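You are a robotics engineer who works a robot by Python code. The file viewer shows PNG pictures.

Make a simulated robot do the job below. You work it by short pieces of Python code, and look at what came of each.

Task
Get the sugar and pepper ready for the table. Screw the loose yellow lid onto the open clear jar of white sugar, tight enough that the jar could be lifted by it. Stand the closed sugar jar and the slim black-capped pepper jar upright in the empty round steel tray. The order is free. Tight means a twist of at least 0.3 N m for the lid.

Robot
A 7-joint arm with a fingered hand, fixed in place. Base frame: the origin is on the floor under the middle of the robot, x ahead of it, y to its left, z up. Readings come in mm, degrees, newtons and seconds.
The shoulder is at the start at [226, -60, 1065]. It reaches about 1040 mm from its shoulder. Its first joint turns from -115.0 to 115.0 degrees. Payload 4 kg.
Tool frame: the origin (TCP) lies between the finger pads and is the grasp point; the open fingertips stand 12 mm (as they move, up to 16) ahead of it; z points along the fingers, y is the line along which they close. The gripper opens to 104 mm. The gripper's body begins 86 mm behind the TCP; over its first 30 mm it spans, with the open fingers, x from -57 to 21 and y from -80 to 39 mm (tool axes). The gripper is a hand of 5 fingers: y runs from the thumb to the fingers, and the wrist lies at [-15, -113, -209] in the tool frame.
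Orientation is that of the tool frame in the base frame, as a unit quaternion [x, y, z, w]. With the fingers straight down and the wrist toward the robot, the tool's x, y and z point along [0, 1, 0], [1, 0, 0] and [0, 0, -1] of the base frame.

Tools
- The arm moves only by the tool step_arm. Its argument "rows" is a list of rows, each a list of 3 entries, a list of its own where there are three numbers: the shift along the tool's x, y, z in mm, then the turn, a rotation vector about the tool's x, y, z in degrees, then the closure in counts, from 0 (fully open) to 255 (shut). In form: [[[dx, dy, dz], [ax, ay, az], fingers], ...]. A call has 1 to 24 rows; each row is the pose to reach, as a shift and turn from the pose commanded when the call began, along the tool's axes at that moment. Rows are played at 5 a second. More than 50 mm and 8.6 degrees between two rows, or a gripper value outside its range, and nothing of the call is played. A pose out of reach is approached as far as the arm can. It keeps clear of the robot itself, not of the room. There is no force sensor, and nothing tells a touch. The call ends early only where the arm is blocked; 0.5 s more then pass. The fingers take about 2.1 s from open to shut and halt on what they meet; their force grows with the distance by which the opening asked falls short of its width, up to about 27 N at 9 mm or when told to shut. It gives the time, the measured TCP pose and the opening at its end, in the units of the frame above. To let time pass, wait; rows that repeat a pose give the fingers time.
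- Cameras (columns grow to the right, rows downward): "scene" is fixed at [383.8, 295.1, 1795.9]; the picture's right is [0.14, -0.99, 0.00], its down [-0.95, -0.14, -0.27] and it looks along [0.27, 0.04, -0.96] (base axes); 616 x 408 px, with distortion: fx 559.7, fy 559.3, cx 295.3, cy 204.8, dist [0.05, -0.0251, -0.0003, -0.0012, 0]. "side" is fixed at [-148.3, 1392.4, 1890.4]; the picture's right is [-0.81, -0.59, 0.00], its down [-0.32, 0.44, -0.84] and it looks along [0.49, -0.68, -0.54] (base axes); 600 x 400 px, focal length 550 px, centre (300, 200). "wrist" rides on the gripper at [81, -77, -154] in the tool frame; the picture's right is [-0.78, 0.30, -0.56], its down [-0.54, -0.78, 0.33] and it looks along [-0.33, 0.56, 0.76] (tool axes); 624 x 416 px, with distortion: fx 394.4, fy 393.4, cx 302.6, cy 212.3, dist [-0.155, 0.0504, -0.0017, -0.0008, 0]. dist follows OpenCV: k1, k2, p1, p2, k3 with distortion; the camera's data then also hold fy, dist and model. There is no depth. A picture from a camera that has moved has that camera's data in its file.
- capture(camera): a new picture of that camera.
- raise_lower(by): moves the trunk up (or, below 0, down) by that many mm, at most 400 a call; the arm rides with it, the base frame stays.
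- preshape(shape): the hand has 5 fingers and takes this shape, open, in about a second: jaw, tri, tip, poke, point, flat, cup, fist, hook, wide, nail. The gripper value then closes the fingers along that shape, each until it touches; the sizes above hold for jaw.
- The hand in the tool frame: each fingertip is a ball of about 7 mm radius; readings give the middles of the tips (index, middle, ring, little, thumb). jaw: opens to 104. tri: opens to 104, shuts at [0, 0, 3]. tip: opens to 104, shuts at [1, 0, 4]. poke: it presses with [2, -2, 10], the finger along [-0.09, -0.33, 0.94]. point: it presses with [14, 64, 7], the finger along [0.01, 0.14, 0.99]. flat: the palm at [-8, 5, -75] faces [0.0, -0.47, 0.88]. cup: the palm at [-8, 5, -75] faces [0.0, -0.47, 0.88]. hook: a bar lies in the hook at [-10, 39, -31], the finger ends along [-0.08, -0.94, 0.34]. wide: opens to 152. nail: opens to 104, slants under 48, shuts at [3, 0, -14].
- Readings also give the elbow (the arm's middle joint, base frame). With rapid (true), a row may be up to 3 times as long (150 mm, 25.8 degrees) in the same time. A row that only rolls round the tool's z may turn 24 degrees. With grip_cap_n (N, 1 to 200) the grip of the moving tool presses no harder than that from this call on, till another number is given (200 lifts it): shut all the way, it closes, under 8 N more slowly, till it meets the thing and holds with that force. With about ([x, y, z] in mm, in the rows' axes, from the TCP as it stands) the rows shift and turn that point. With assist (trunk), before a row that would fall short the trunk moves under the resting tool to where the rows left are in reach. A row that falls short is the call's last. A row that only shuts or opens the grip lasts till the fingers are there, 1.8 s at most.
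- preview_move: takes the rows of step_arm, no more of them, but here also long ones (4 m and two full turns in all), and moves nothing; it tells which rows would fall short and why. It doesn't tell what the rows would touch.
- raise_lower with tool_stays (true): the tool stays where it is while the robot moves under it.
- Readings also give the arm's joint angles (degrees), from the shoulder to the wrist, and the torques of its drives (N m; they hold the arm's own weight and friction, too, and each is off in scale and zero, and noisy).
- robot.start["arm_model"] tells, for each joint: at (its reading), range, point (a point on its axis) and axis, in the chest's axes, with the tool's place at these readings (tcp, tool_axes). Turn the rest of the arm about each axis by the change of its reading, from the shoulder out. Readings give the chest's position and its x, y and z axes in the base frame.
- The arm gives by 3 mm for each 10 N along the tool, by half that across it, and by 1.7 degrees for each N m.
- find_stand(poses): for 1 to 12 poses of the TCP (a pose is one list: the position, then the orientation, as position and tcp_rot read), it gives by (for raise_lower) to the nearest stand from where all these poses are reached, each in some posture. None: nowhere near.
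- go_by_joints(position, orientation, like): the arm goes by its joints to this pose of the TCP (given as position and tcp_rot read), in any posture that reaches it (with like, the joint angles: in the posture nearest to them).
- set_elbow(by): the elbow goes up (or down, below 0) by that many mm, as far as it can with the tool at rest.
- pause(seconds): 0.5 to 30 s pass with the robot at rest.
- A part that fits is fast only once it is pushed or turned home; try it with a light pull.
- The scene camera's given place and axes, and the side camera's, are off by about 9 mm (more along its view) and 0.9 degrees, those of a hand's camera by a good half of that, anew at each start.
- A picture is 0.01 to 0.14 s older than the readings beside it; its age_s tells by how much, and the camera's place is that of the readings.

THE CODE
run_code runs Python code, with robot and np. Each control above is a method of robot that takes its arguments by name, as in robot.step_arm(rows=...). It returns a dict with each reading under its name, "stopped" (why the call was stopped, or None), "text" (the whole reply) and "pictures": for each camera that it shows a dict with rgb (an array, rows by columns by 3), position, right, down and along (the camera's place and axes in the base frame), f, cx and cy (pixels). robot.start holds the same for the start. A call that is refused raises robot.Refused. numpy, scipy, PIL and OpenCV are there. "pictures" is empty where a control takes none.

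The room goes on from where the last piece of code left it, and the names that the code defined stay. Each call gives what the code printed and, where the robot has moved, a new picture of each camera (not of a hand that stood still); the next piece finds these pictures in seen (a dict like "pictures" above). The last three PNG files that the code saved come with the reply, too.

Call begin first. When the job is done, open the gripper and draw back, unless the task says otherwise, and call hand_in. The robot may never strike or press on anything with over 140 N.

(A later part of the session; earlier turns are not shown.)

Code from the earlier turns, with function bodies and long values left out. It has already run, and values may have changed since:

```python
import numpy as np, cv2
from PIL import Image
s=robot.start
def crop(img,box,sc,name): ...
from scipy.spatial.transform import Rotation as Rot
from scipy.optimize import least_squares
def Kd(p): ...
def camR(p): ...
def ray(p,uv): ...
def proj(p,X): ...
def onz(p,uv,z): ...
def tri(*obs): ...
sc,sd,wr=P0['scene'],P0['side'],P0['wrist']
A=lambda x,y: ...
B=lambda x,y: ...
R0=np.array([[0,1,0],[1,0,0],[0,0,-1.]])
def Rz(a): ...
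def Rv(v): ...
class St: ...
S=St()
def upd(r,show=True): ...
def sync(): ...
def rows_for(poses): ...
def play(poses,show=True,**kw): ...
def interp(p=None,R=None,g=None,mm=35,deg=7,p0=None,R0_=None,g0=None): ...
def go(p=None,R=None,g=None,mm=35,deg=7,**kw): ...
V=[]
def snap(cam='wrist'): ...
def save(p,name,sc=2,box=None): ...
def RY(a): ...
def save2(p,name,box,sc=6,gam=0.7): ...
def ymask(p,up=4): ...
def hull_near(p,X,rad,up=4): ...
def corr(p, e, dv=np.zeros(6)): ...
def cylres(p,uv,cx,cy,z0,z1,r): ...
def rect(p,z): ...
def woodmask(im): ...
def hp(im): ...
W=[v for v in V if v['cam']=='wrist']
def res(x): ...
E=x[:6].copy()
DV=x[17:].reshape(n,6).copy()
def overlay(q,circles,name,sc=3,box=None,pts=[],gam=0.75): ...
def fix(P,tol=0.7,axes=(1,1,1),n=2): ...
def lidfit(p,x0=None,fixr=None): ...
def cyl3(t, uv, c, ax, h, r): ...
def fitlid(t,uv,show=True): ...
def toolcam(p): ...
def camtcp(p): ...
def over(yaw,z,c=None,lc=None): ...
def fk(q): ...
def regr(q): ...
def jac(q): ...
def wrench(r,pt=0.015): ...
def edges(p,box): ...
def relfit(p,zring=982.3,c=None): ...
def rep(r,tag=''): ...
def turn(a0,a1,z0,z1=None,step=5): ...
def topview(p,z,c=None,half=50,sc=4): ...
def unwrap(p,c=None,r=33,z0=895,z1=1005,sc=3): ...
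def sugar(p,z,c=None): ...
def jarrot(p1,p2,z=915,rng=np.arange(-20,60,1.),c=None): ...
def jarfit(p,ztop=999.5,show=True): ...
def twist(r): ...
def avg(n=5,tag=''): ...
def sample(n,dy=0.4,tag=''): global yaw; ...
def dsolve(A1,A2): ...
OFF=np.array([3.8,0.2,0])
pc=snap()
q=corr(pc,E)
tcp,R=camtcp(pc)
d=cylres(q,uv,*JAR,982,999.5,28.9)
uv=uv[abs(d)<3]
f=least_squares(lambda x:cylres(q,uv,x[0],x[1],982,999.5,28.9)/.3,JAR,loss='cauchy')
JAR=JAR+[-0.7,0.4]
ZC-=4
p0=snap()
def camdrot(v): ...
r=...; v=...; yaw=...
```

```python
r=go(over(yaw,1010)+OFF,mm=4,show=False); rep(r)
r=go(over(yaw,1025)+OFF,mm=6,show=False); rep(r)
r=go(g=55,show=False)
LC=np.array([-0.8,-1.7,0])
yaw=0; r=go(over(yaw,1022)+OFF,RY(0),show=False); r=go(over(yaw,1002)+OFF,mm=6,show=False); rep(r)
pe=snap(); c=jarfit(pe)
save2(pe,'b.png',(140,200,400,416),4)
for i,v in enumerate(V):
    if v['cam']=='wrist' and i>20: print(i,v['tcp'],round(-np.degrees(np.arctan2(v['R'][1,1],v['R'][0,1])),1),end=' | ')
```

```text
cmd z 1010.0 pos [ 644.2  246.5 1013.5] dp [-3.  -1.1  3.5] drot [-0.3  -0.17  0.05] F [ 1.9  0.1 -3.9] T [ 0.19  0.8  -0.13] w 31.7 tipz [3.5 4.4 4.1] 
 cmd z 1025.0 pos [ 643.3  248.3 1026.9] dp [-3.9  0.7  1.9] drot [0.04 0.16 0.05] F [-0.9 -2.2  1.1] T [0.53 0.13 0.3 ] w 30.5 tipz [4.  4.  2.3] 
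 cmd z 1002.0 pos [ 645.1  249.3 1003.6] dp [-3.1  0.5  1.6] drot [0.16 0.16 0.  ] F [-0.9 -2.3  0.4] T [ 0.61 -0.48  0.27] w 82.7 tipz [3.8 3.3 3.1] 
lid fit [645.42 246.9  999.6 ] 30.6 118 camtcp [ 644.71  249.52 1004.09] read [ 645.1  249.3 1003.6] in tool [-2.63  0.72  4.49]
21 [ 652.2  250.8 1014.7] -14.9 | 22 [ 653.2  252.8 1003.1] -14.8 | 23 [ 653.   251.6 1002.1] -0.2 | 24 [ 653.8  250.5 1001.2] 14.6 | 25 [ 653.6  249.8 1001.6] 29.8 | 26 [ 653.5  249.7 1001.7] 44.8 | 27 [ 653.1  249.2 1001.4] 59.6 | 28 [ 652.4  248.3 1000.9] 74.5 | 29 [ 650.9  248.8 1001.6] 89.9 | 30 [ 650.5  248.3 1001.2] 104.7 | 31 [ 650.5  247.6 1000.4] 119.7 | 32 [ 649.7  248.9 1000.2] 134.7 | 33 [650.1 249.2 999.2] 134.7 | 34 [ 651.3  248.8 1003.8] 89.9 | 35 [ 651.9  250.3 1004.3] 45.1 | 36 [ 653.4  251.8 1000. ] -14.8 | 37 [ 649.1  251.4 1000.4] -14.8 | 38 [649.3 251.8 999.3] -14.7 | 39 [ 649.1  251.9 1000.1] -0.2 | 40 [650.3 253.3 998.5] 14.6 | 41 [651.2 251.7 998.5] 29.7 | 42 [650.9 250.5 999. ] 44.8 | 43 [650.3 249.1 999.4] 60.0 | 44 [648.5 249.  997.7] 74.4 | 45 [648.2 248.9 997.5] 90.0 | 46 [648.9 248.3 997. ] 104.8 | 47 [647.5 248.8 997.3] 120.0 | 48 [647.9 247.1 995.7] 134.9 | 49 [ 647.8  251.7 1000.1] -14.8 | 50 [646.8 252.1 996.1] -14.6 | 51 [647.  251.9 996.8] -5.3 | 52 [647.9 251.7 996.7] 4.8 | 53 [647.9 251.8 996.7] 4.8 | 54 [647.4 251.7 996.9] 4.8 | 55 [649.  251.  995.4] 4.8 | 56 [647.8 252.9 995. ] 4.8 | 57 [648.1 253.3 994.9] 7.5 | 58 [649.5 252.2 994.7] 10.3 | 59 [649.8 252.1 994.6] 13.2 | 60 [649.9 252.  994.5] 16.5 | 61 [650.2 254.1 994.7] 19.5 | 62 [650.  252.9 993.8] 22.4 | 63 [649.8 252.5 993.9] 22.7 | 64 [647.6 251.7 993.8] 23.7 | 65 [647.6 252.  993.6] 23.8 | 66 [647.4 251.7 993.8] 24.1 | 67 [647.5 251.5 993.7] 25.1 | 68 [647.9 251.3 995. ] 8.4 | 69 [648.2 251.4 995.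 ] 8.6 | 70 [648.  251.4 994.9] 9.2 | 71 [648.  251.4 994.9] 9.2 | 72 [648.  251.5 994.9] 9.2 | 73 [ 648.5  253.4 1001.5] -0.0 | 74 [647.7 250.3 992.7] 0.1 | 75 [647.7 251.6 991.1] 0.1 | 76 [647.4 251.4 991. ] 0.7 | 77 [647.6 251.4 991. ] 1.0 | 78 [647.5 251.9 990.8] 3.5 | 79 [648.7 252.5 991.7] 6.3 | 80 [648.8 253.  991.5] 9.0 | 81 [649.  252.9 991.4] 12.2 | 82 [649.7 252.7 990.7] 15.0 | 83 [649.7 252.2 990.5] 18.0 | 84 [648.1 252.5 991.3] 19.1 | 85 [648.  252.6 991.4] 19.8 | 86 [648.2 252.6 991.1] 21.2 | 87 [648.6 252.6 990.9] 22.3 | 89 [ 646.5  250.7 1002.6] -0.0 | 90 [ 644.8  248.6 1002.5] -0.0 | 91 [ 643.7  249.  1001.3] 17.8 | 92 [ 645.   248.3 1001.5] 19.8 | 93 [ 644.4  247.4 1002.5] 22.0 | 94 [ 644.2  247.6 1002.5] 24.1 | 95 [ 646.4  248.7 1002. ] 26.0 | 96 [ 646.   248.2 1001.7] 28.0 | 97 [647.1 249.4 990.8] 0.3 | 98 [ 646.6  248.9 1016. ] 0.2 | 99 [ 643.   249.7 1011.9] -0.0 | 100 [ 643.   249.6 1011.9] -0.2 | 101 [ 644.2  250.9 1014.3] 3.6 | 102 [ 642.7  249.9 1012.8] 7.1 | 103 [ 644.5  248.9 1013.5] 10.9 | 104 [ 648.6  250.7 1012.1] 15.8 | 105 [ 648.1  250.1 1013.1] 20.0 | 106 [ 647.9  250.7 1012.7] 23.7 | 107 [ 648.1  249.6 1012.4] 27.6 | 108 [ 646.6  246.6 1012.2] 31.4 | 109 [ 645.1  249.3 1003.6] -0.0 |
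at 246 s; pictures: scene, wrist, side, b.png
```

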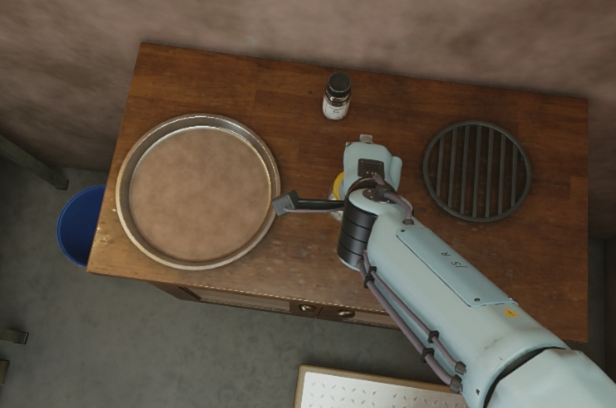

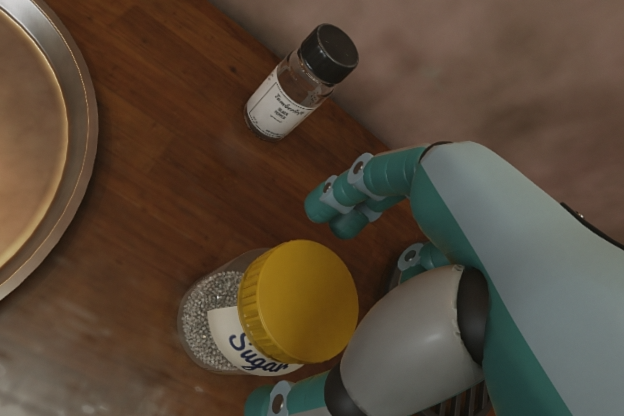

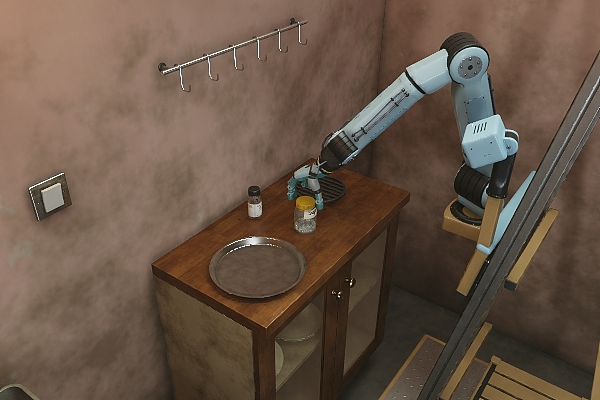

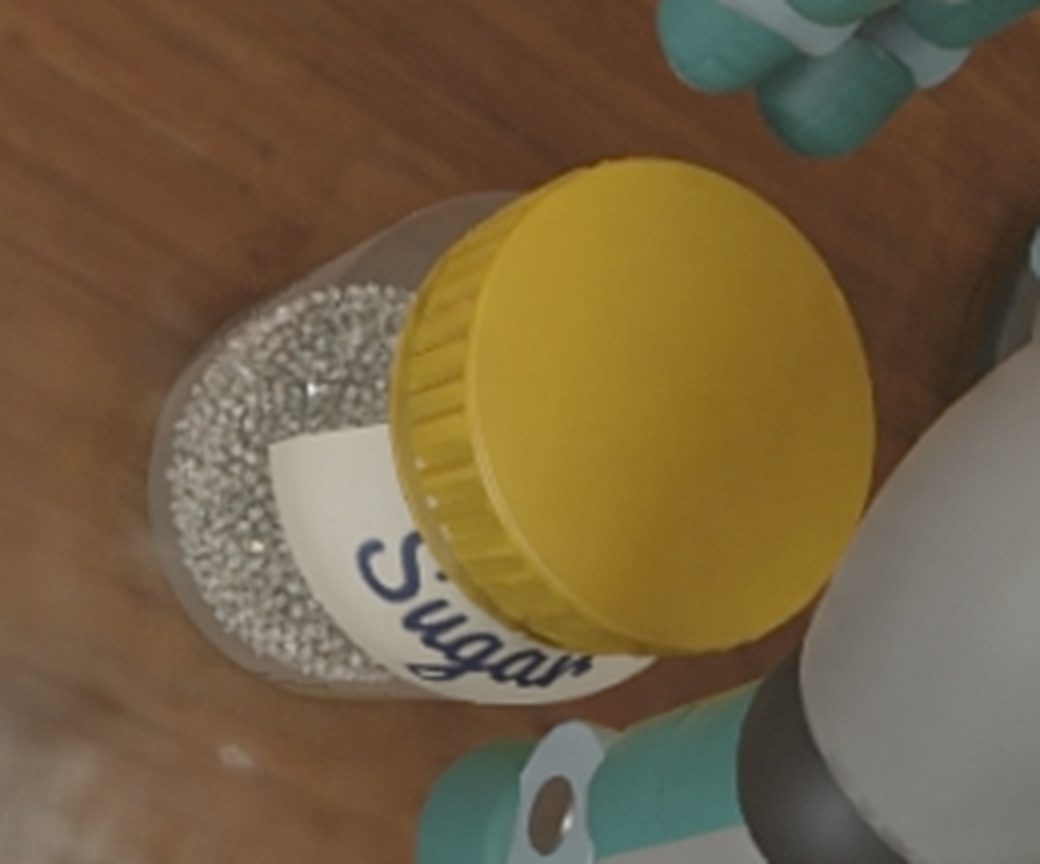

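```python
def center(p):
    q=corr(p,E); uv=edges(p,(200,225,385,376)); c=np.array([644.,248.5])
    for thr in(5,2):
        d=cylres(q,uv,*c,982,999.5,28.9); u=uv[abs(d)<thr]
        f=least_squares(lambda x:np.r_[cylres(q,u,x[0],x[1],982+x[2],999.5+x[2],28.9)/.3,x[2]/1.],np.r_[c,0],loss='cauchy'); c=f.x[:2]
    return q,f.x
def strip(q,c,r,z0,z1,ang,n):
    A_,Z=np.meshgrid(np.radians(ang),np.linspace(z1,z0,n)+c[2])
    uv=proj(q,np.c_[c[0]+r*np.cos(A_.ravel()),c[1]+r*np.sin(A_.ravel()),Z.ravel()]).reshape(*Z.shape,2).astype(np.float32)
    return cv2.remap(q['rgb'],uv[...,0],uv[...,1],cv2.INTER_CUBIC)
ang=np.arange(190,70,-0.1)  # clockwise to the right
rows=[]
idx=[49,50,51,52,56,58,60,62,67,72,73,74,80,83,87,90,97,99,102,103,105,108,109]
for i in idx:
    q,c=center(V[i]); a=strip(q,c,28.9,986,996,ang,22).astype(float); b=strip(q,c,33,940,950,ang,14).astype(float)
    g=a.sum(2); g=g/cv2.GaussianBlur(g,(0,0),25); a=np.repeat(np.clip(128+(g-1)*700,0,255)[...,None],3,2)
    im=np.vstack([a,np.clip(b*1.4,0,255),np.zeros((3,len(ang),3))]).astype(np.uint8).copy(); cv2.putText(im,str(i),(2,16),0,.55,(255,0,0),2); rows.append(im)
Image.fromarray(np.vstack(rows)).save('a.png')
```

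```text
at 246 s; pictures: a.png
```

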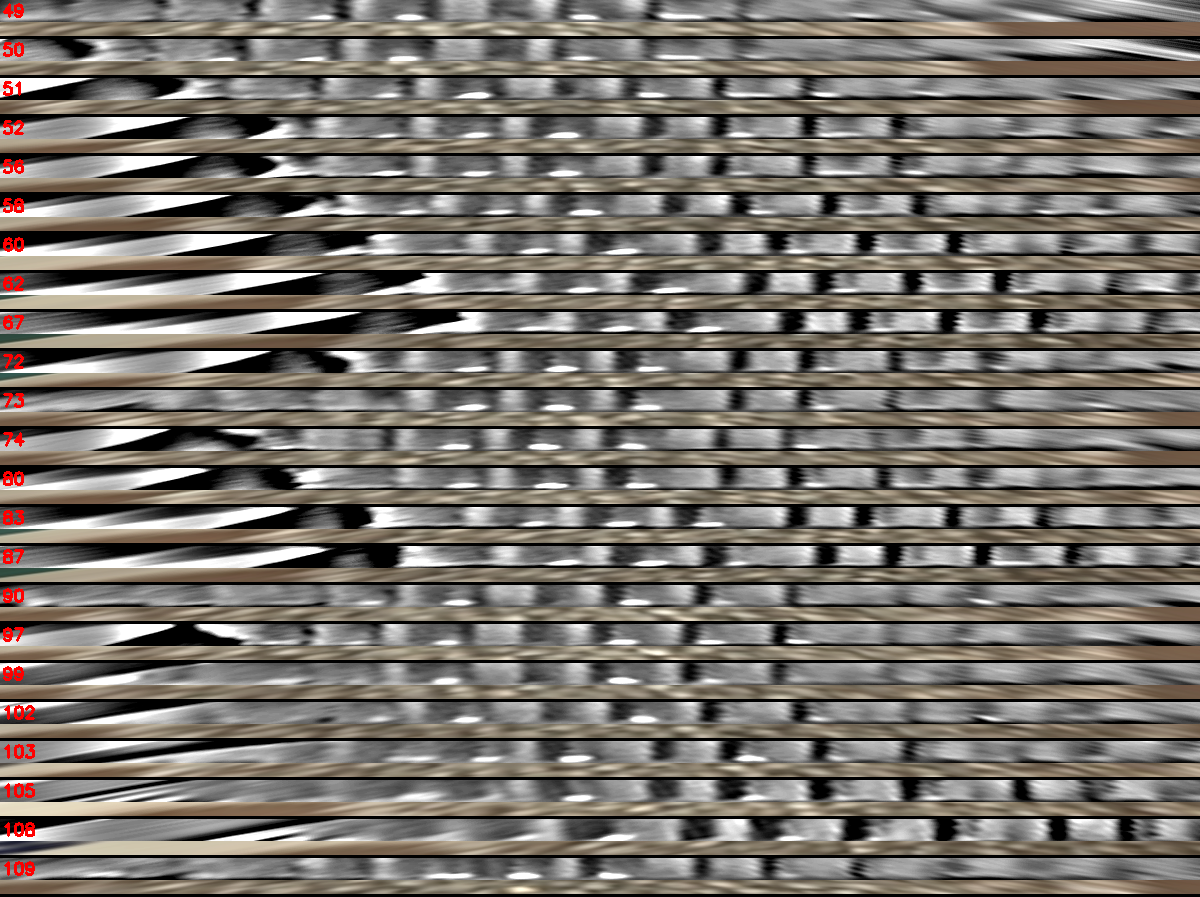

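```python
ang=np.arange(230,70,-0.125)
rows=[]
idx=[49,50,52,62,67,72,73,74,83,87,90,99,103,108,109]
CEN={}
for i in idx:
    q,c=center(V[i]); CEN[i]=(q,c); a=strip(q,c,28.9,986,996,ang,22).astype(float); b=strip(q,c,33,938,972,ang,50).astype(float)
    g=a.sum(2); g=g/cv2.GaussianBlur(g,(0,0),25); a=np.repeat(np.clip(128+(g-1)*700,0,255)[...,None],3,2)
    im=np.vstack([a,np.clip(b*1.3,0,255),np.zeros((3,len(ang),3))]).astype(np.uint8).copy(); cv2.putText(im,str(i),(2,16),0,.55,(255,0,0),2); rows.append(im)
Image.fromarray(np.vstack(rows)).save('a.png')
```

```text
at 246 s; pictures: a.png
```

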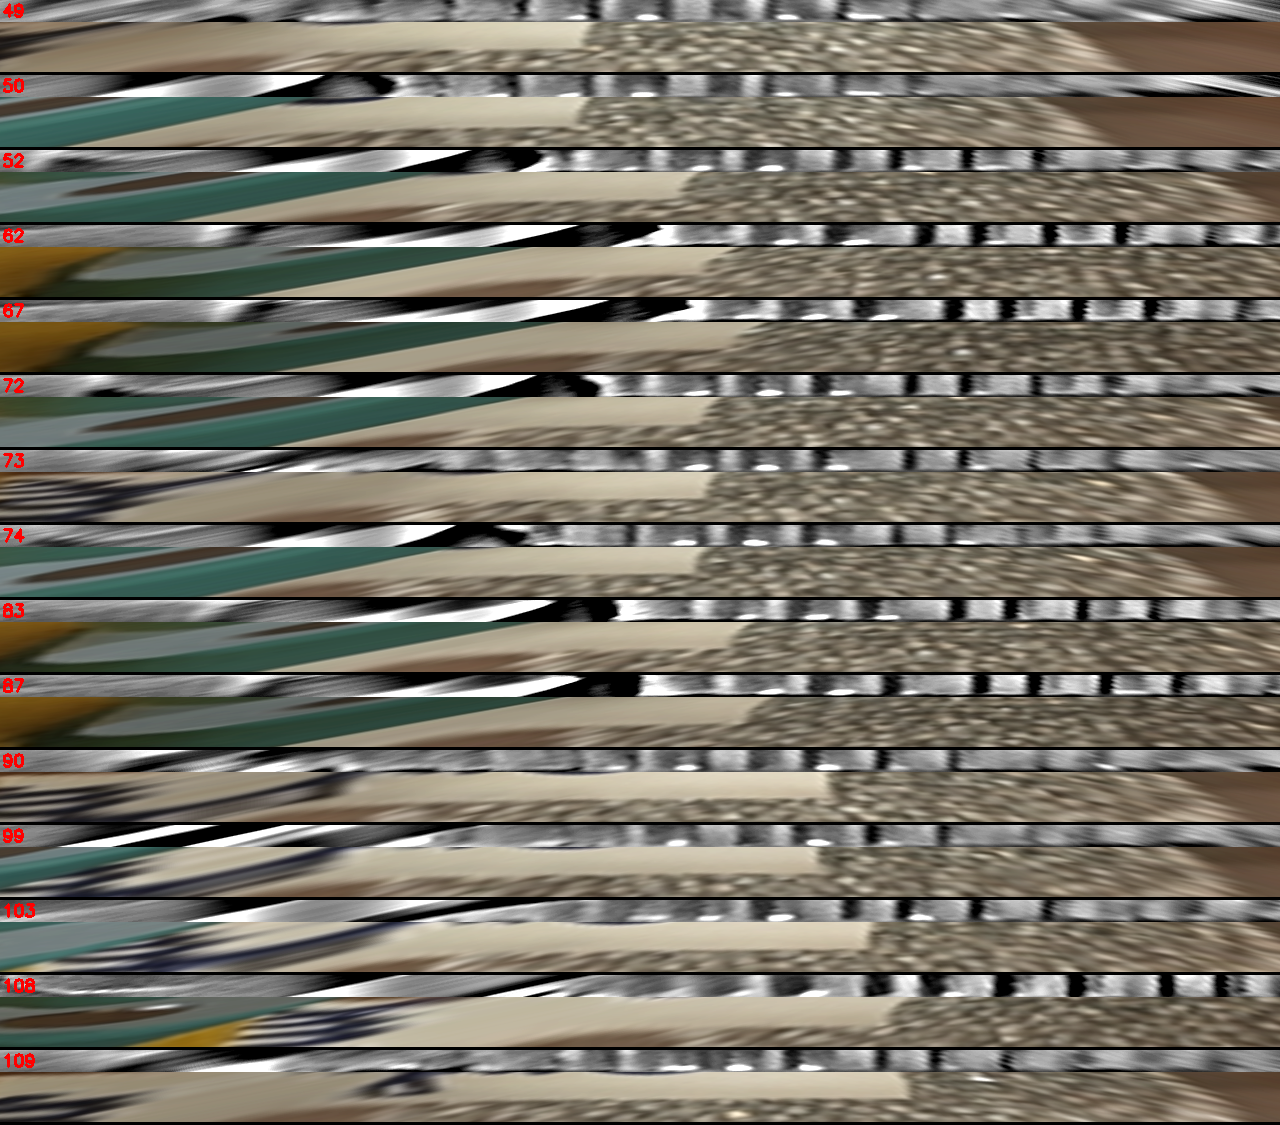

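```python
w0=dict(wr); w0['cam']='wrist'; w0['tcp']=np.array(s['position']); w0['R']=R0; q0=corr(w0,E); q1=corr(W[0],E,DV[0]); q10=corr(W[10],E,DV[10])
rim0=[(131.5,235),(140,190),(170,150),(225,132),(290,152),(355,265),(340,325),(300,362),(260,374),(200,360),(150,305)]
rim1=[(198.5,135),(190,178),(160,218),(110,246),(50,257),(185,75),(150,33),(0,253)]
f=least_squares(lambda x:np.r_[cylres(q0,np.array(rim0,float),x[0],x[1],x[2],x[2]+.1,x[3]),cylres(q1,np.array(rim1,float),x[0],x[1],x[2],x[2]+.1,x[3])],[650,500,920,130]); print('tray rim',f.x,f.fun.std()); TR=f.x
fl0=[(144,235),(160,187),(225,151),(275,165),(320,207),(337,265),(310,330),(260,350)]
fl1=[(10,13),(70,22),(130,55),(170,105),(178,140),(160,190)]
g=least_squares(lambda x:np.r_[cylres(q0,np.array(fl0[1:6],float),x[0],x[1],x[2],x[2]+.1,x[3]),cylres(q1,np.array(fl1[:5],float),x[0],x[1],x[2],x[2]+.1,x[3])],[650,500,903,110]); print('tray floor',g.x,g.fun.std())
overlay(q0,[tuple(f.x),(f.x[0],f.x[1],902,g.x[3])],'a.png',3,(100,100,400,400))
print('back edge',onz(q1,[(200,2),(280,68),(385,150)],900))
def tile(i,box,sc=5):
    im=(255*(W[i]['rgb']/255.)**.6).astype(np.uint8); return cv2.resize(im[box[1]:box[3],box[0]:box[2]],None,fx=sc,fy=sc,interpolation=cv2.INTER_CUBIC)
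Image.fromarray(np.hstack([tile(0,(260,40,370,160)),tile(10,(230,10,340,130)),tile(11,(110,40,220,160))])).save('b.png')
```

```text
tray rim [635.8  491.18 917.73 134.97] 2.2287764550028144
tray floor [629.7  491.08 902.34 119.52] 0.9640745334253664
back edge [[891.57 467.75 900.  ]
 [886.19 333.85 900.  ]
 [893.3  133.5  900.  ]]
at 246 s; pictures: a.png, b.png
```

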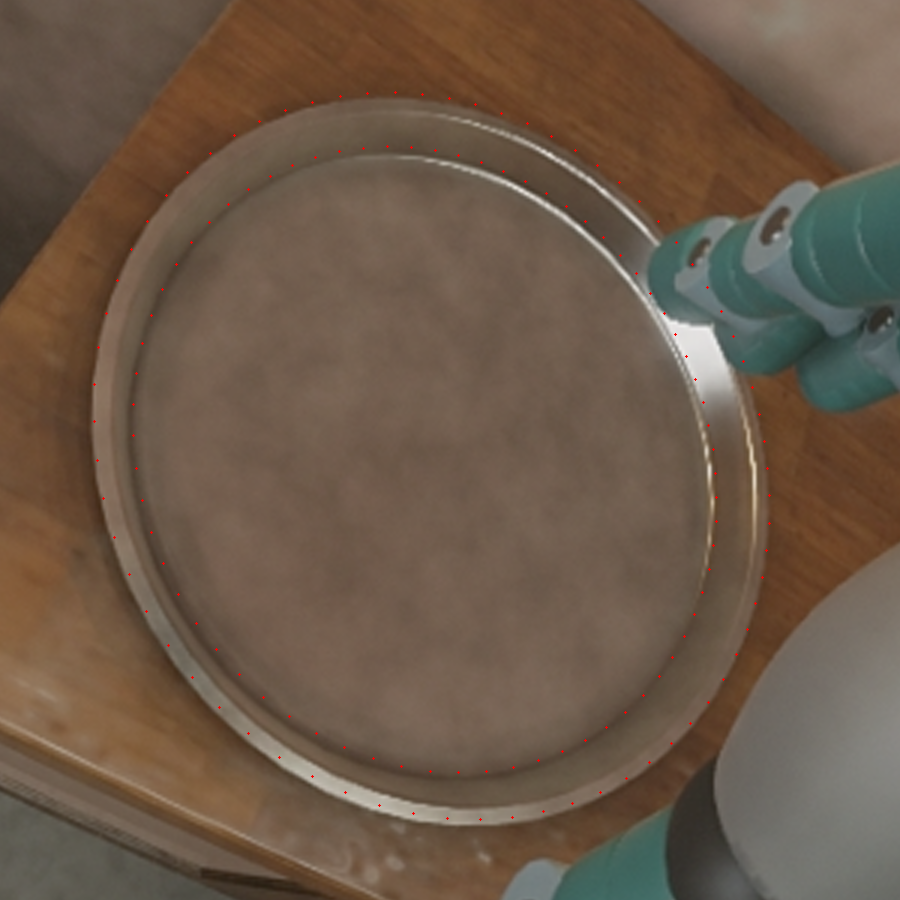

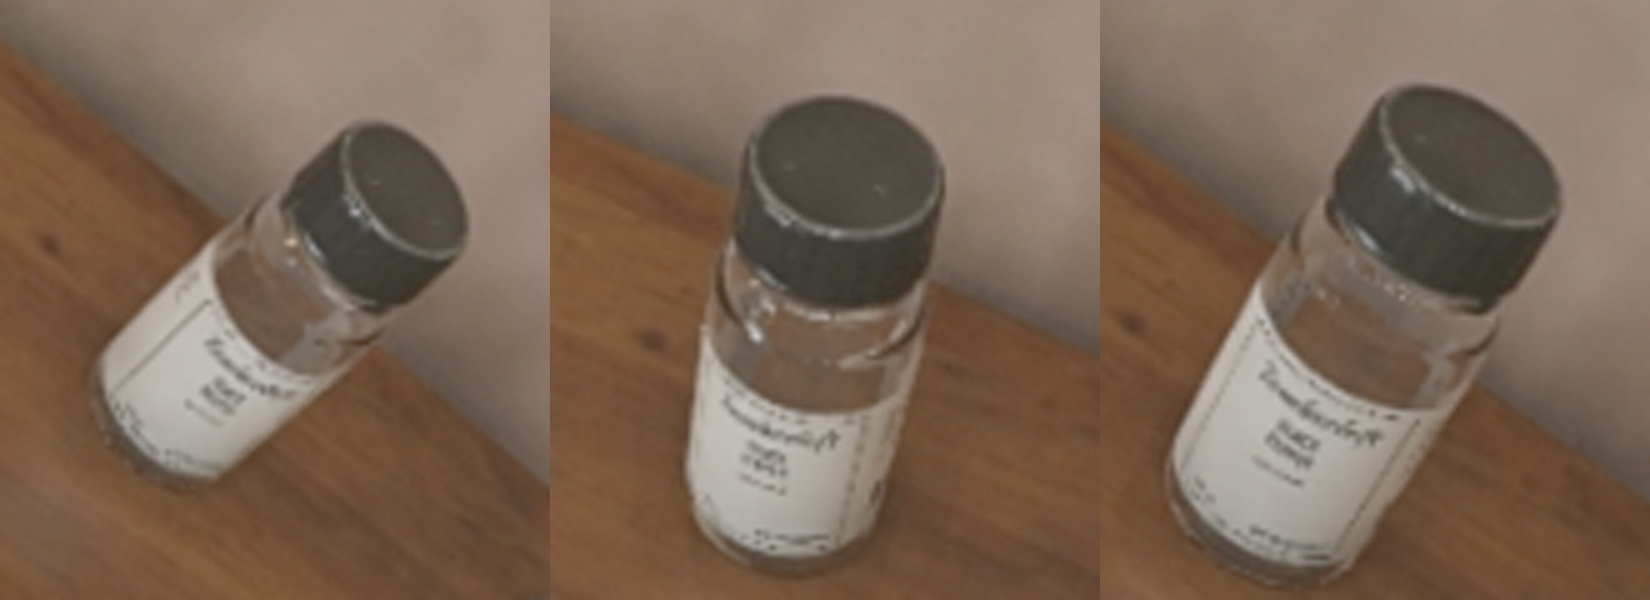

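```python
print('pepper top',tri((q1,(340.4,78)),(q10,(288.6,43)),(corr(W[11],E,DV[11]),(183.6,71))))
print('pepper r',[np.linalg.norm(np.diff(onz(q10,[(230+(752-550)/5,10+160/5),(230+(942-550)/5,10+178/5)],1015)[:,:2],axis=0))/2])
r=go(S.p+[2.2,-1.8,-5.5],mm=3,show=False); rep(r); jarfit(snap())
r=go(g=95,show=False); r=go(g=255,grip_cap_n=22,show=False); rep(r); print(r['fingertips'])
ZG=S.mp[2]; ZGC=S.p[2]; pg=snap()
r=go(S.p+[0,0,12],mm=4,show=False); rep(r)
r=go(S.p+[0,0,43],mm=12,show=False); rep(r)
p=snap(); save2(pg,'a.png',(140,200,400,416),3); save2(p,'b.png',(140,200,400,416),3)
```

```text
pepper top (array([ 812.6,  285.7, 1002. ]), [0.1, 0.3, 0.3])
pepper r [np.float64(16.656172666618854)]
 cmd z 996.5 pos [646.5 247.4 998.4] dp [-3.9  0.4  1.9] drot [0.16 0.16 0.  ] F [-1.4 -2.   1.8] T [ 0.48 -0.48  0.15] w 82.7 tipz [3.8 3.3 3.1] 
lid fit [644.65 246.14 999.25] 28.1 117 camtcp [645.11 246.58 999.32] read [646.5 247.4 998.4] in tool [-0.44 -0.45  0.07]
 cmd z 996.5 pos [646.3 248.  998.4] dp [-4.1  1.   1.9] drot [0.16 0.16 0.  ] F [-2.1 -2.6  3.6] T [ 0.57 -0.33  0.23] w 46.0 tipz [3.6 3.8 3. ] 
[[8.9, 30.5, 3.6], [-10.2, 30.1, 3.8], [-24.8, -7.7, -61.1], [-35.8, -7.6, -67.6], [-0.4, -34.0, 3.0]]
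 cmd z 1008.5 pos [ 648.6  245.1 1009. ] dp [-1.8 -1.9  0.5] drot [ 0.16  0.16 -0.16] F [ 0.2 -1.3  2.2] T [0.16 0.43 0.09] w 45.4 tipz [3.6 3.8 3. ] 
 cmd z 1051.5 pos [ 647.5  246.2 1053.6] dp [-2.9 -0.8  2.1] drot [0.16 0.16 0.  ] F [-0.6 -1.1  2.9] T [0.2  0.4  0.16] w 45.4 tipz [3.6 3.8 3. ]
at 253 s; pictures: scene, wrist, side, a.png, b.png
```

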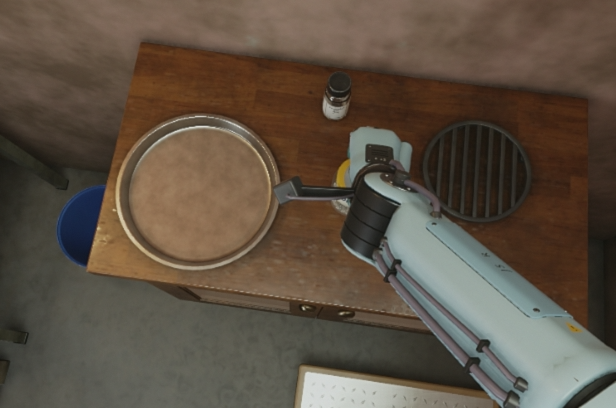

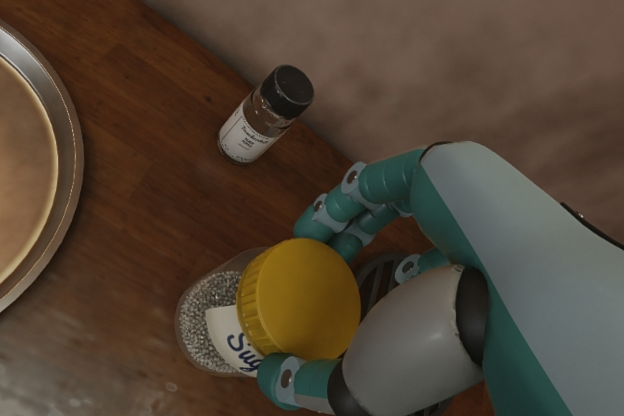

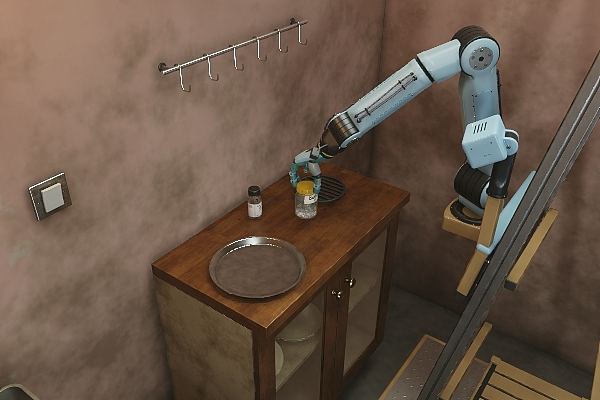

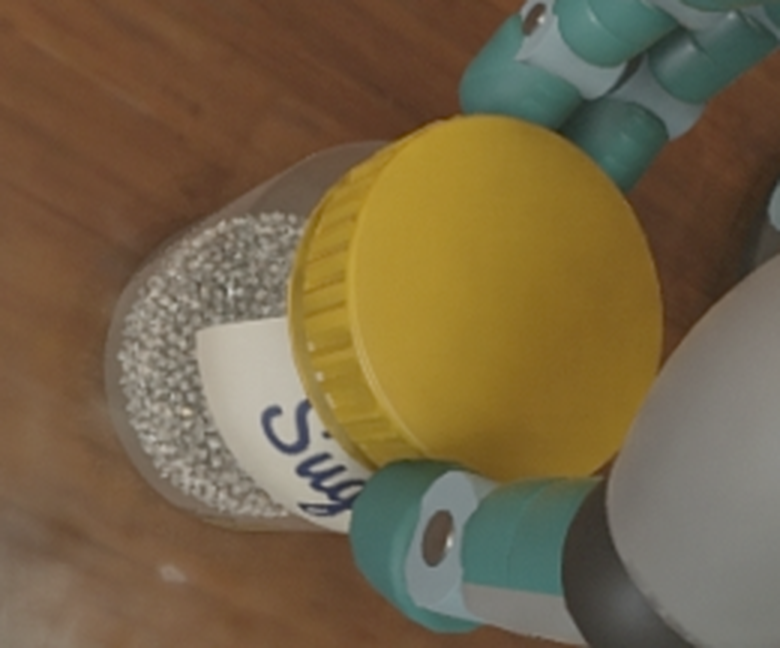

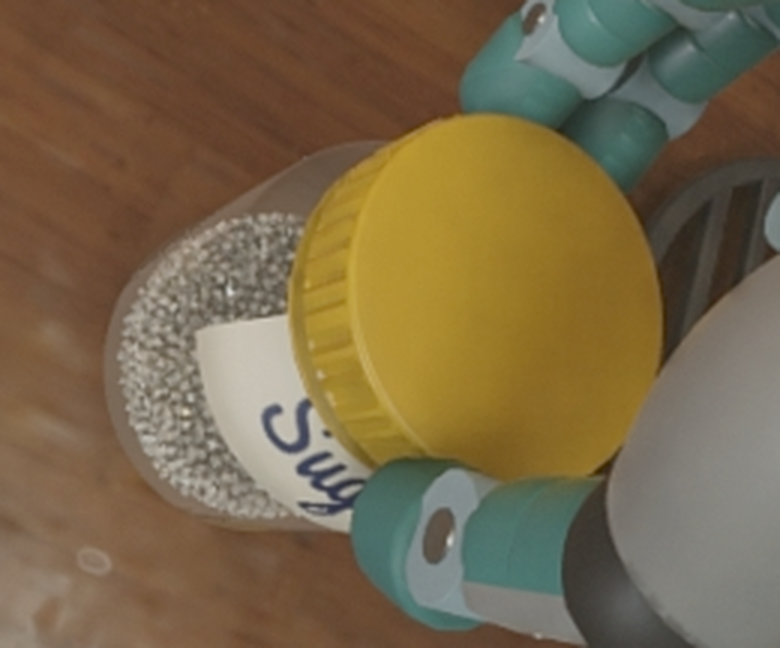

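```python
SUG=np.array([633,538.]); OFF=np.array([3,0.5,0])
r=go(np.r_[over(0,0,SUG)[:2],1051.5]+OFF,RY(0),mm=20,show=False); rep(r)
r=go(np.r_[S.p[:2],1008],mm=10,show=False); w=rep(r); print(wrench(r)[2])
for k in range(8):
    r=go(S.p+[0,0,-2],show=False); w=rep(r); print('    ',wrench(r)[2])
    if w[2]<-3.5 or (S.mp[2]-S.p[2])>5: break
p=snap(); save2(p,'b.png',(140,200,400,416),3)
```

```text
cmd z 1051.5 pos [ 634.6  539.5 1053.1] dp [-3.1  0.2  1.6] drot [ 0.08  0.08 -0.16] F [ 1.1 -0.1 -0.3] T [ 0.15 -0.01 -0.01] w 45.1 tipz [3.6 4.  3. ] 
 cmd z 1008.0 pos [ 635.3  540.  1007.1] dp [-2.4  0.7 -0.9] drot [0.08 0.08 0.  ] F [-0.2 -3.7  0.5] T [ 0.77 -0.08  0.49] w 44.9 tipz [3.6 3.7 3.4] 
[ 0.56 -0.96 -0.87  0.39 -0.08 -0.08 -0.06]
 cmd z 1006.0 pos [ 636.2  538.6 1004.9] dp [-1.5 -0.7 -1.1] drot [0.08 0.08 0.  ] F [ 0.8 -1.1 -0.3] T [ 0.31 -0.4   0.09] w 44.8 tipz [3.6 3.7 3.5] 
     [ 0.03 -0.06 -1.48 -0.01 -0.29 -0.11  0.08]
 cmd z 1004.0 pos [ 635.8  539.1 1003.1] dp [-1.9 -0.2 -0.9] drot [0.08 0.08 0.  ] F [ 0.2 -0.5 -0.4] T [ 0.24 -0.39  0.07] w 44.8 tipz [3.6 3.7 3.5] 
     [-0.39  0.06 -0.86 -0.02 -0.2  -0.16  0.06]
 cmd z 1002.0 pos [ 633.8  540.7 1003.8] dp [-3.9  1.4  1.8] drot [ 0.16 -0.   -0.  ] F [ 0.8 -0.7 -2. ] T [0.17 0.04 0.14] w 44.7 tipz [3.6 3.7 3. ] 
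     [-0.46  1.45 -0.95  0.84  0.1  -0.03 -0.06]
 cmd z 1000.0 pos [ 633.9  540.5 1003.4] dp [-3.8  1.2  3.4] drot [ 0.16 -0.   -0.  ] F [ 1.   1.  -5.2] T [-0.19 -0.07 -0.11] w 44.8 tipz [3.6 3.7 3. ] 
     [-1.    3.92 -0.59  1.78  0.27  0.08 -0.04]
at 261 s; pictures: scene, wrist, side, b.png
```

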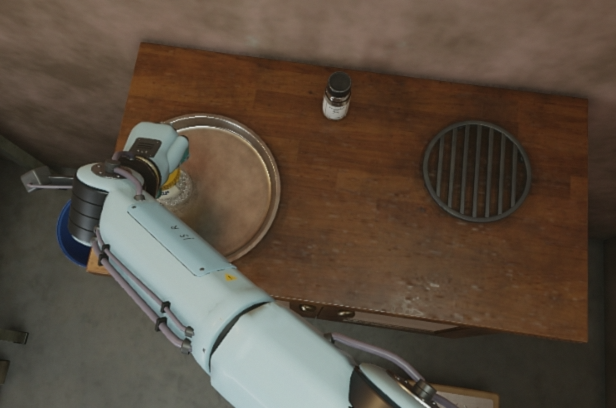

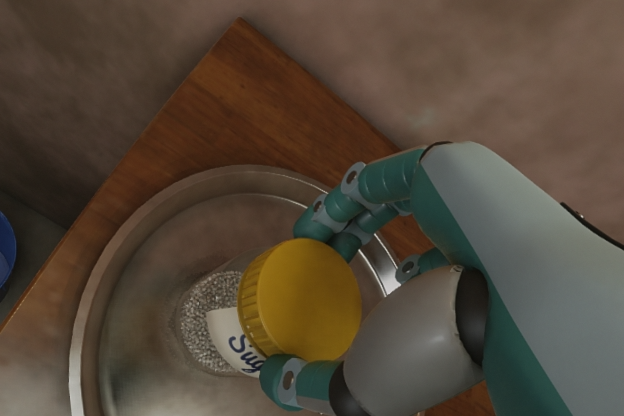

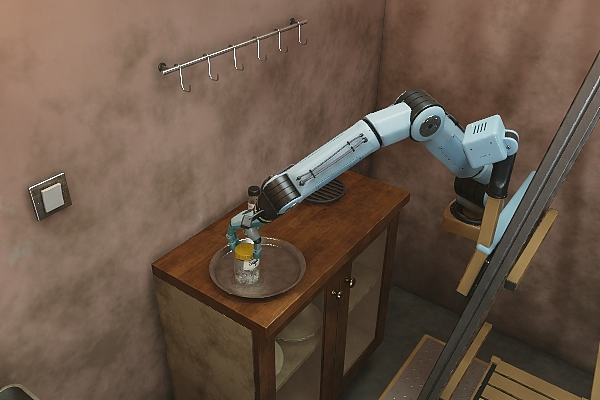

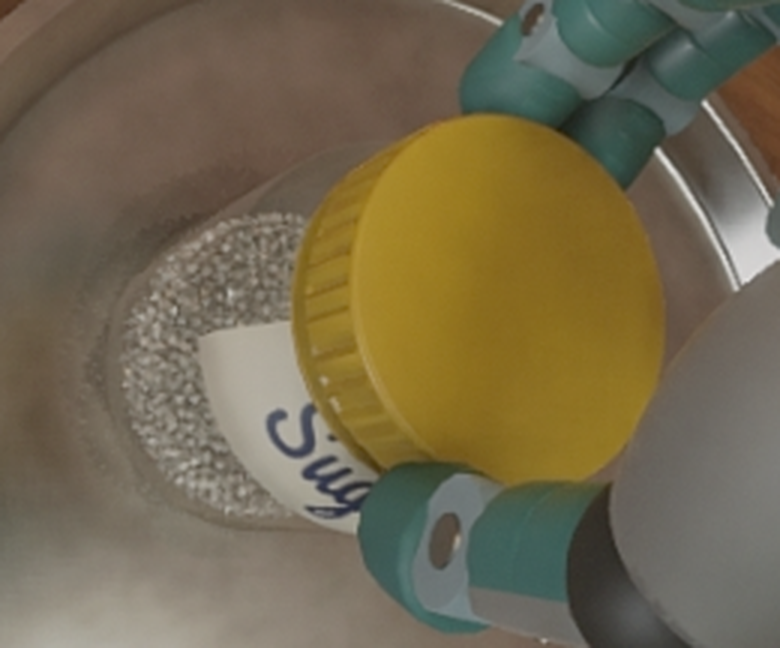

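```python
r=go(S.p+[0,0,1],show=False); r=go(g=55,show=False); rep(r)
r=go(S.p+[0,0,20],mm=7,show=False); r=go(np.r_[S.p[:2],1065],mm=20,show=False); p=snap(); save2(p,'a.png',(60,150,400,416),3)
PEP=np.array([812.6,285.7])
r=go(np.r_[PEP+[-60,0],1065],g=100,mm=30,show=False); rep(r); pa=snap()
r=go(np.r_[PEP,1030]+OFF,mm=12,show=False); rep(r); pb=snap(); print(r['fingertips'])
q=corr(pb,E); overlay(q,[(*PEP,1002,17.3),(*PEP,985,17.3),(*PEP,900,21)],'b.png',4,(140,180,420,416))
```

```text
cmd z 1001.0 pos [ 634.4  538.2 1001.3] dp [-3.3 -1.1  0.3] drot [0.08 0.08 0.08] F [-0.6 -1.8 -0.8] T [ 0.32 -0.25  0.18] w 83.7 tipz [4.6 4.4 3.5] 
 cmd z 1065.0 pos [ 746.3  284.9 1066.6] dp [-6.3 -0.8  1.6] drot [0.16 0.16 0.  ] F [-1.6 -1.8 -0.4] T [ 0.24 -0.65  0.09] w 64.3 tipz [4.  4.2 2.6] 
 cmd z 1030.0 pos [ 811.6  284.4 1030.2] dp [-4.  -1.8  0.2] drot [-0.    0.16  0.  ] F [0.9 0.  1.5] T [-0.01  0.66  0.09] w 64.3 tipz [4.  4.2 2.6] 
[[7.8, 38.4, 4.0], [-8.5, 38.2, 4.2], [-24.6, -6.5, -55.0], [-37.4, -7.9, -60.6], [-0.7, -39.5, 2.6]]
at 271 s; pictures: scene, wrist, side, a.png, b.png
```

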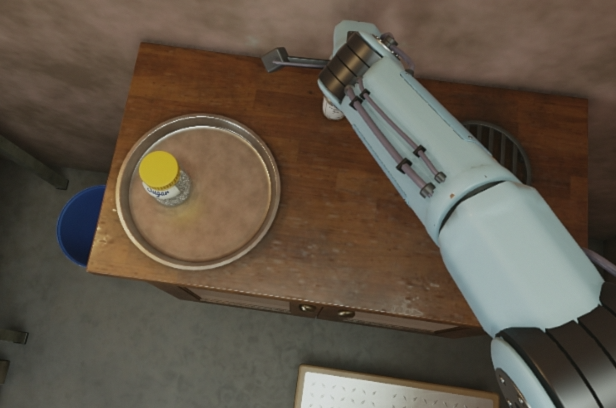

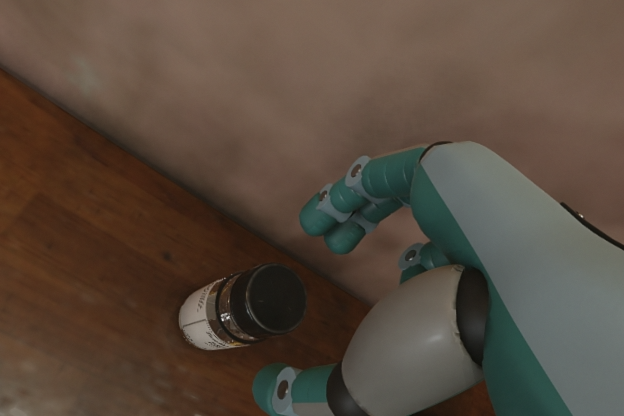

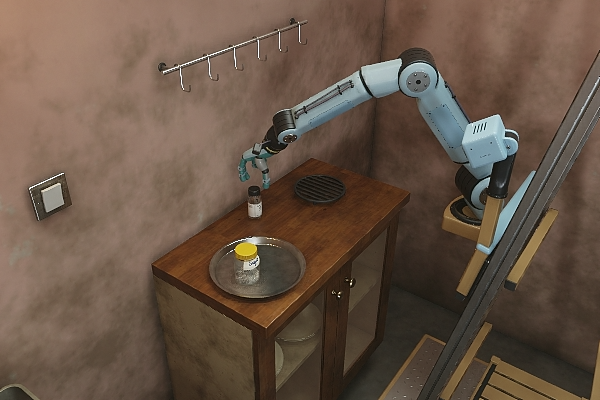

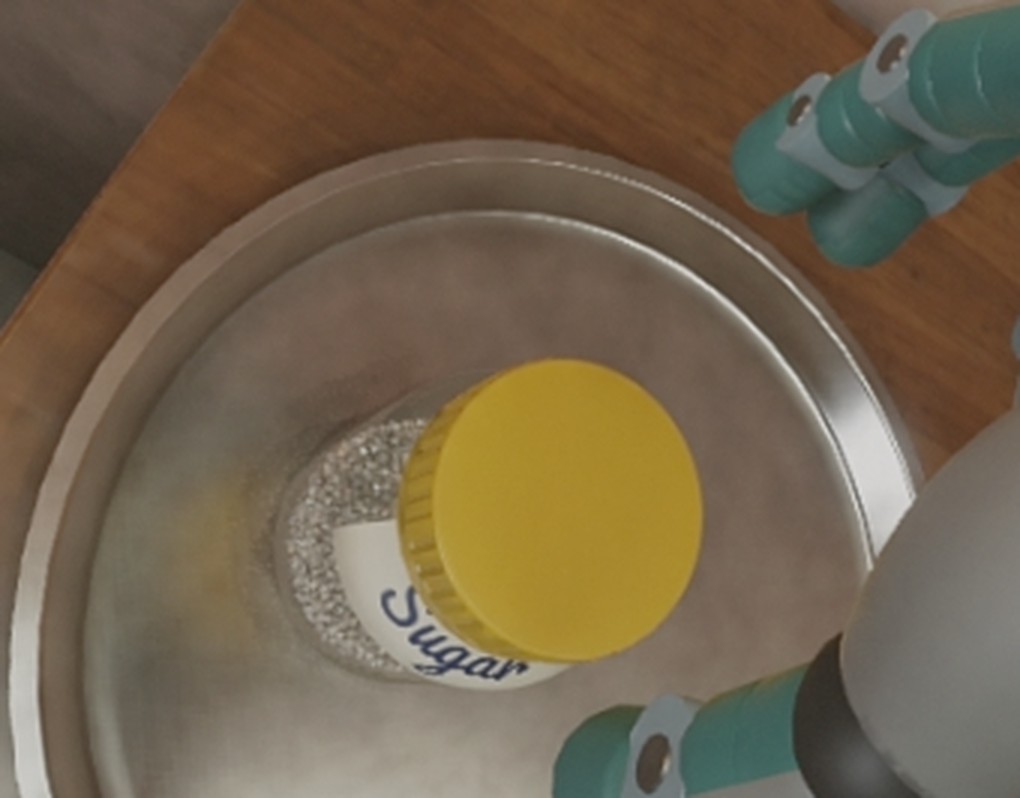

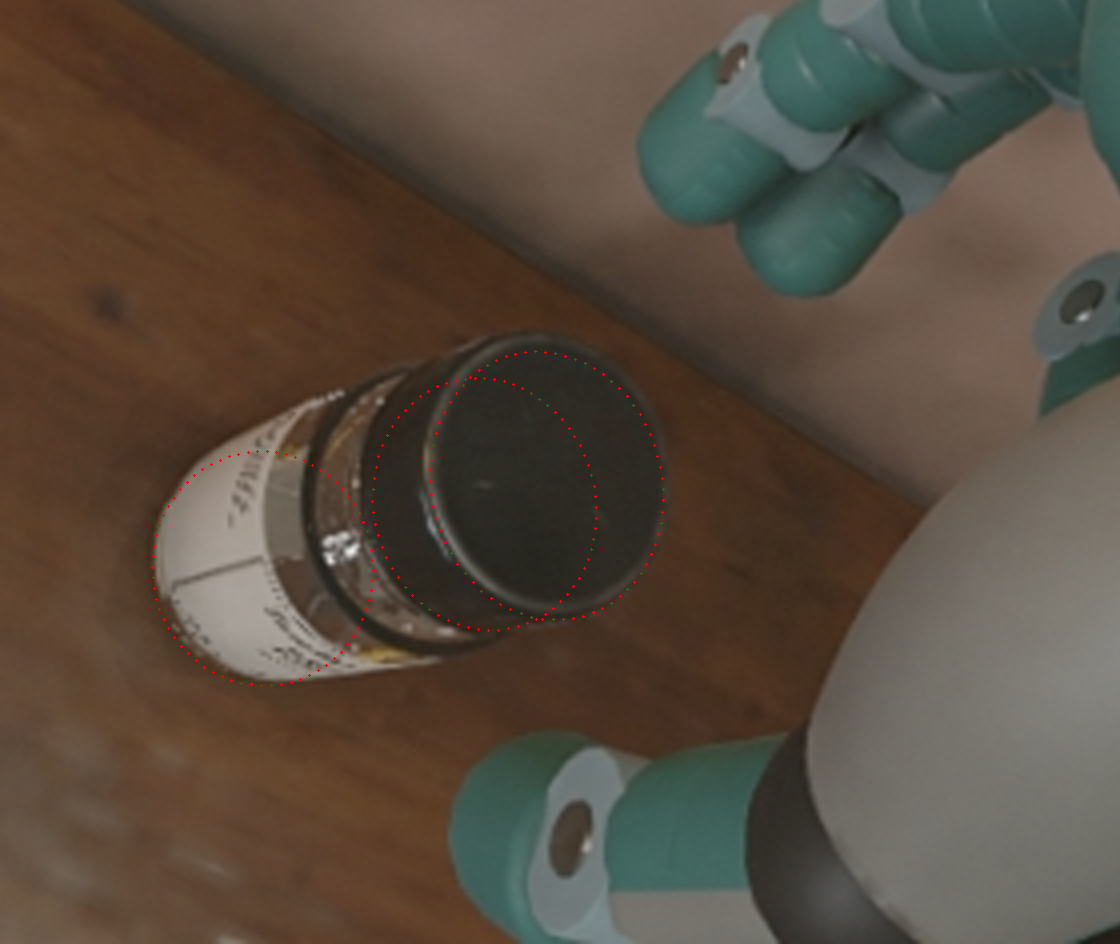

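```python
PEP=np.array([813.6,286.2]); OFF=np.array([4,1.2,0]); LP=np.array([0,-1.2,0])
r=go(over(0,1000,PEP,LP)+OFF,mm=8,show=False); rep(r)
r=go(over(0,970,PEP,LP)+OFF,mm=8,show=False); rep(r)
pb=snap(); q=corr(pb,E); print(camtcp(pb)[0]); overlay(q,[(*PEP,1002,18),(*PEP,900,21)],'a.png',4,(180,180,440,416))
```

```text
cmd z 1000.0 pos [ 814.3  286.6 1002.7] dp [-4.5 -0.8  2.7] drot [-0.    0.16  0.  ] F [-0.2 -0.7 -1.4] T [ 0.06 -0.58 -0.07] w 64.3 tipz [4.  4.2 2.6] 
 cmd z 970.0 pos [815.4 286.3 970. ] dp [-3.4 -1.1  0. ] drot [-0.    0.16  0.  ] F [-0.  -2.7  0.9] T [ 0.51 -0.03  0.35] w 64.3 tipz [4.  4.2 2.6] 
[813.86 287.11 972.72]
at 274 s; pictures: scene, wrist, side, a.png
```

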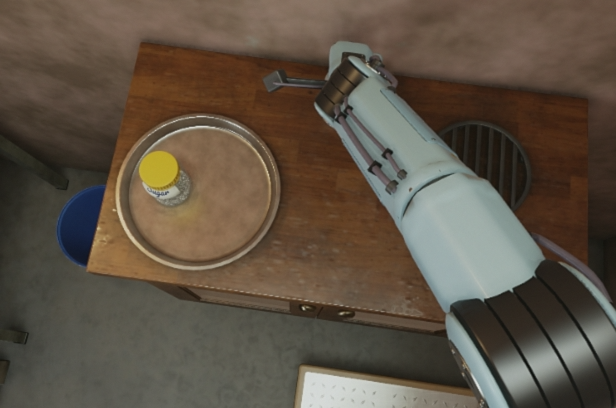

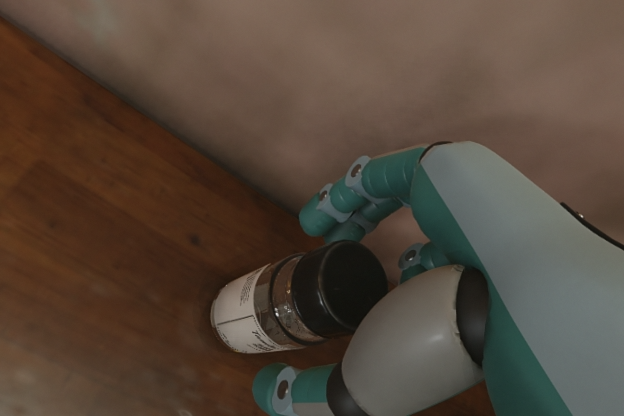

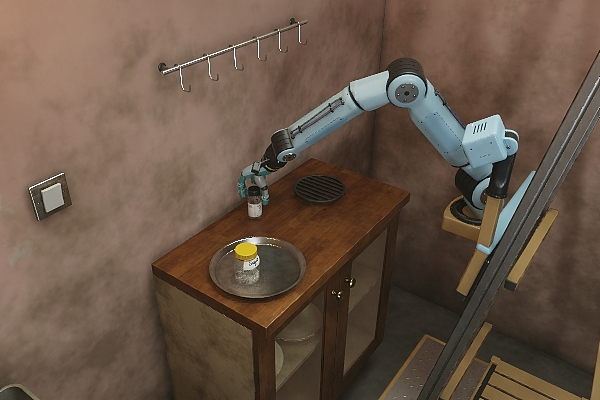

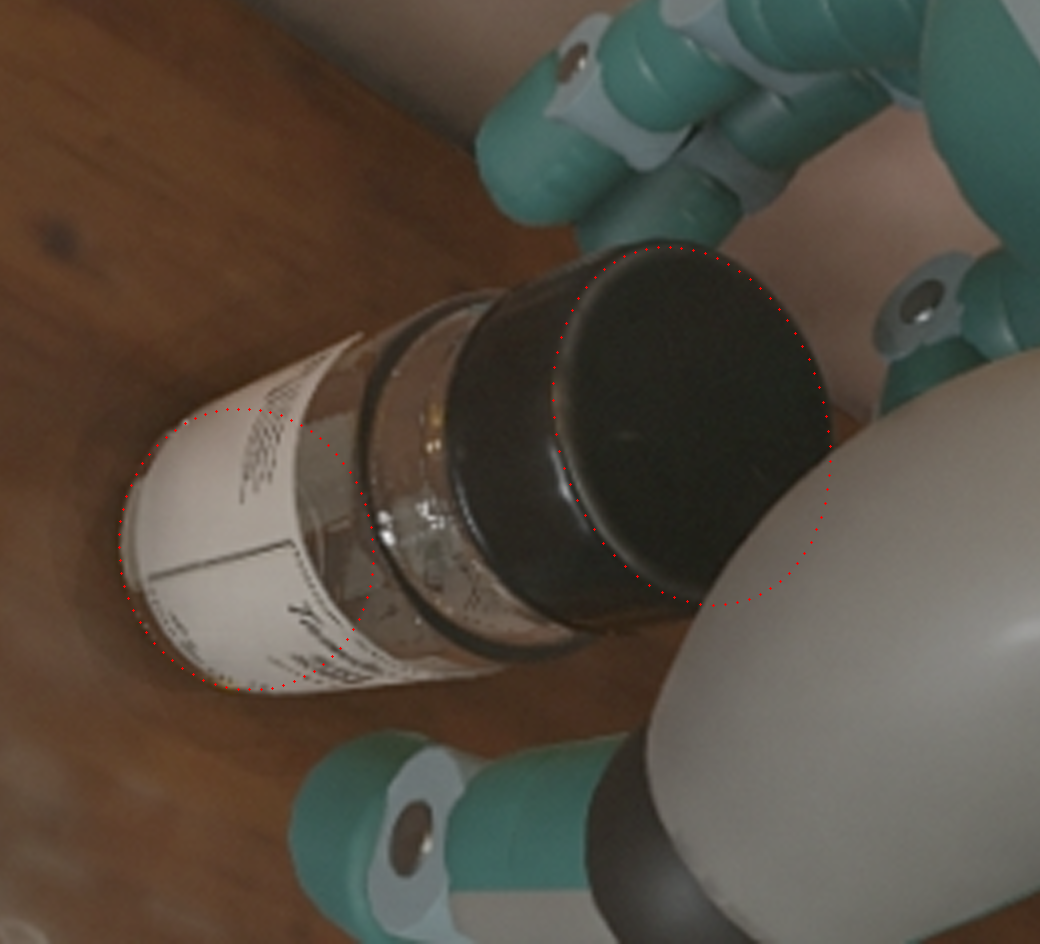

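```python
r=go(S.p+[0,0,-3],show=False); rep(r)
r=go(g=135,show=False); r=go(g=255,grip_cap_n=6,show=False); rep(r); print(r['fingertips'])
r=go(g=255,grip_cap_n=12,show=False); rep(r); print(r['fingertips']); ZP=S.mp[2]; ZPC=S.p[2]
pg=snap(); print(camtcp(pg)[0])
r=go(S.p+[0,0,12],mm=4,show=False); rep(r)
r=go(S.p+[-15,0,43],mm=12,show=False); rep(r)
p=snap(); save2(pg,'a.png',(180,180,440,416),3); save2(p,'b.png',(180,180,440,416),3)
```

```text
cmd z 967.0 pos [816.  287.  968.1] dp [-2.8 -0.4  1.1] drot [-0.    0.16 -0.16] F [ 0.5  0.4 -1.6] T [-0.12 -0.39 -0.14] w 64.3 tipz [4.  4.2 2.6] 
 cmd z 967.0 pos [815.9 287.3 967.6] dp [-2.9 -0.1  0.6] drot [-0.    0.16  0.  ] F [-0.4 -1.2  0.6] T [ 0.17 -0.24  0.01] w 39.5 tipz [4.2 4.1 2.2] 
[[8.5, 25.8, 4.2], [-9.1, 25.4, 4.1], [-25.4, -6.7, -58.2], [-36.4, -8.4, -64.8], [0.0, -26.3, 2.2]]
 cmd z 967.0 pos [816.1 287.3 968.1] dp [-2.7 -0.1  1.1] drot [-0.    0.16  0.  ] F [-0.7 -0.9  0.9] T [-0.07 -0.34 -0.13] w 34.6 tipz [4.  4.3 3. ] 
[[9.2, 24.4, 4.0], [-9.6, 25.3, 4.3], [-24.8, -6.4, -62.4], [-36.2, -6.7, -67.8], [-0.5, -26.7, 3.0]]
[814.35 287.33 968.81]
 cmd z 979.0 pos [815.5 286.9 979.9] dp [-3.3 -0.5  0.9] drot [-0.    0.16 -0.16] F [ 0.  -1.   3.2] T [0.16 0.36 0.08] w 34.9 tipz [4.  4.3 3. ] 
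 cmd z 1022.0 pos [ 799.5  287.7 1025.1] dp [-4.3  0.3  3.1] drot [-0.    0.16  0.  ] F [ 0.2 -1.4  2.1] T [0.26 0.57 0.24] w 35.0 tipz [4.  3.4 2.7]
at 280 s; pictures: scene, wrist, side, a.png, b.png
```

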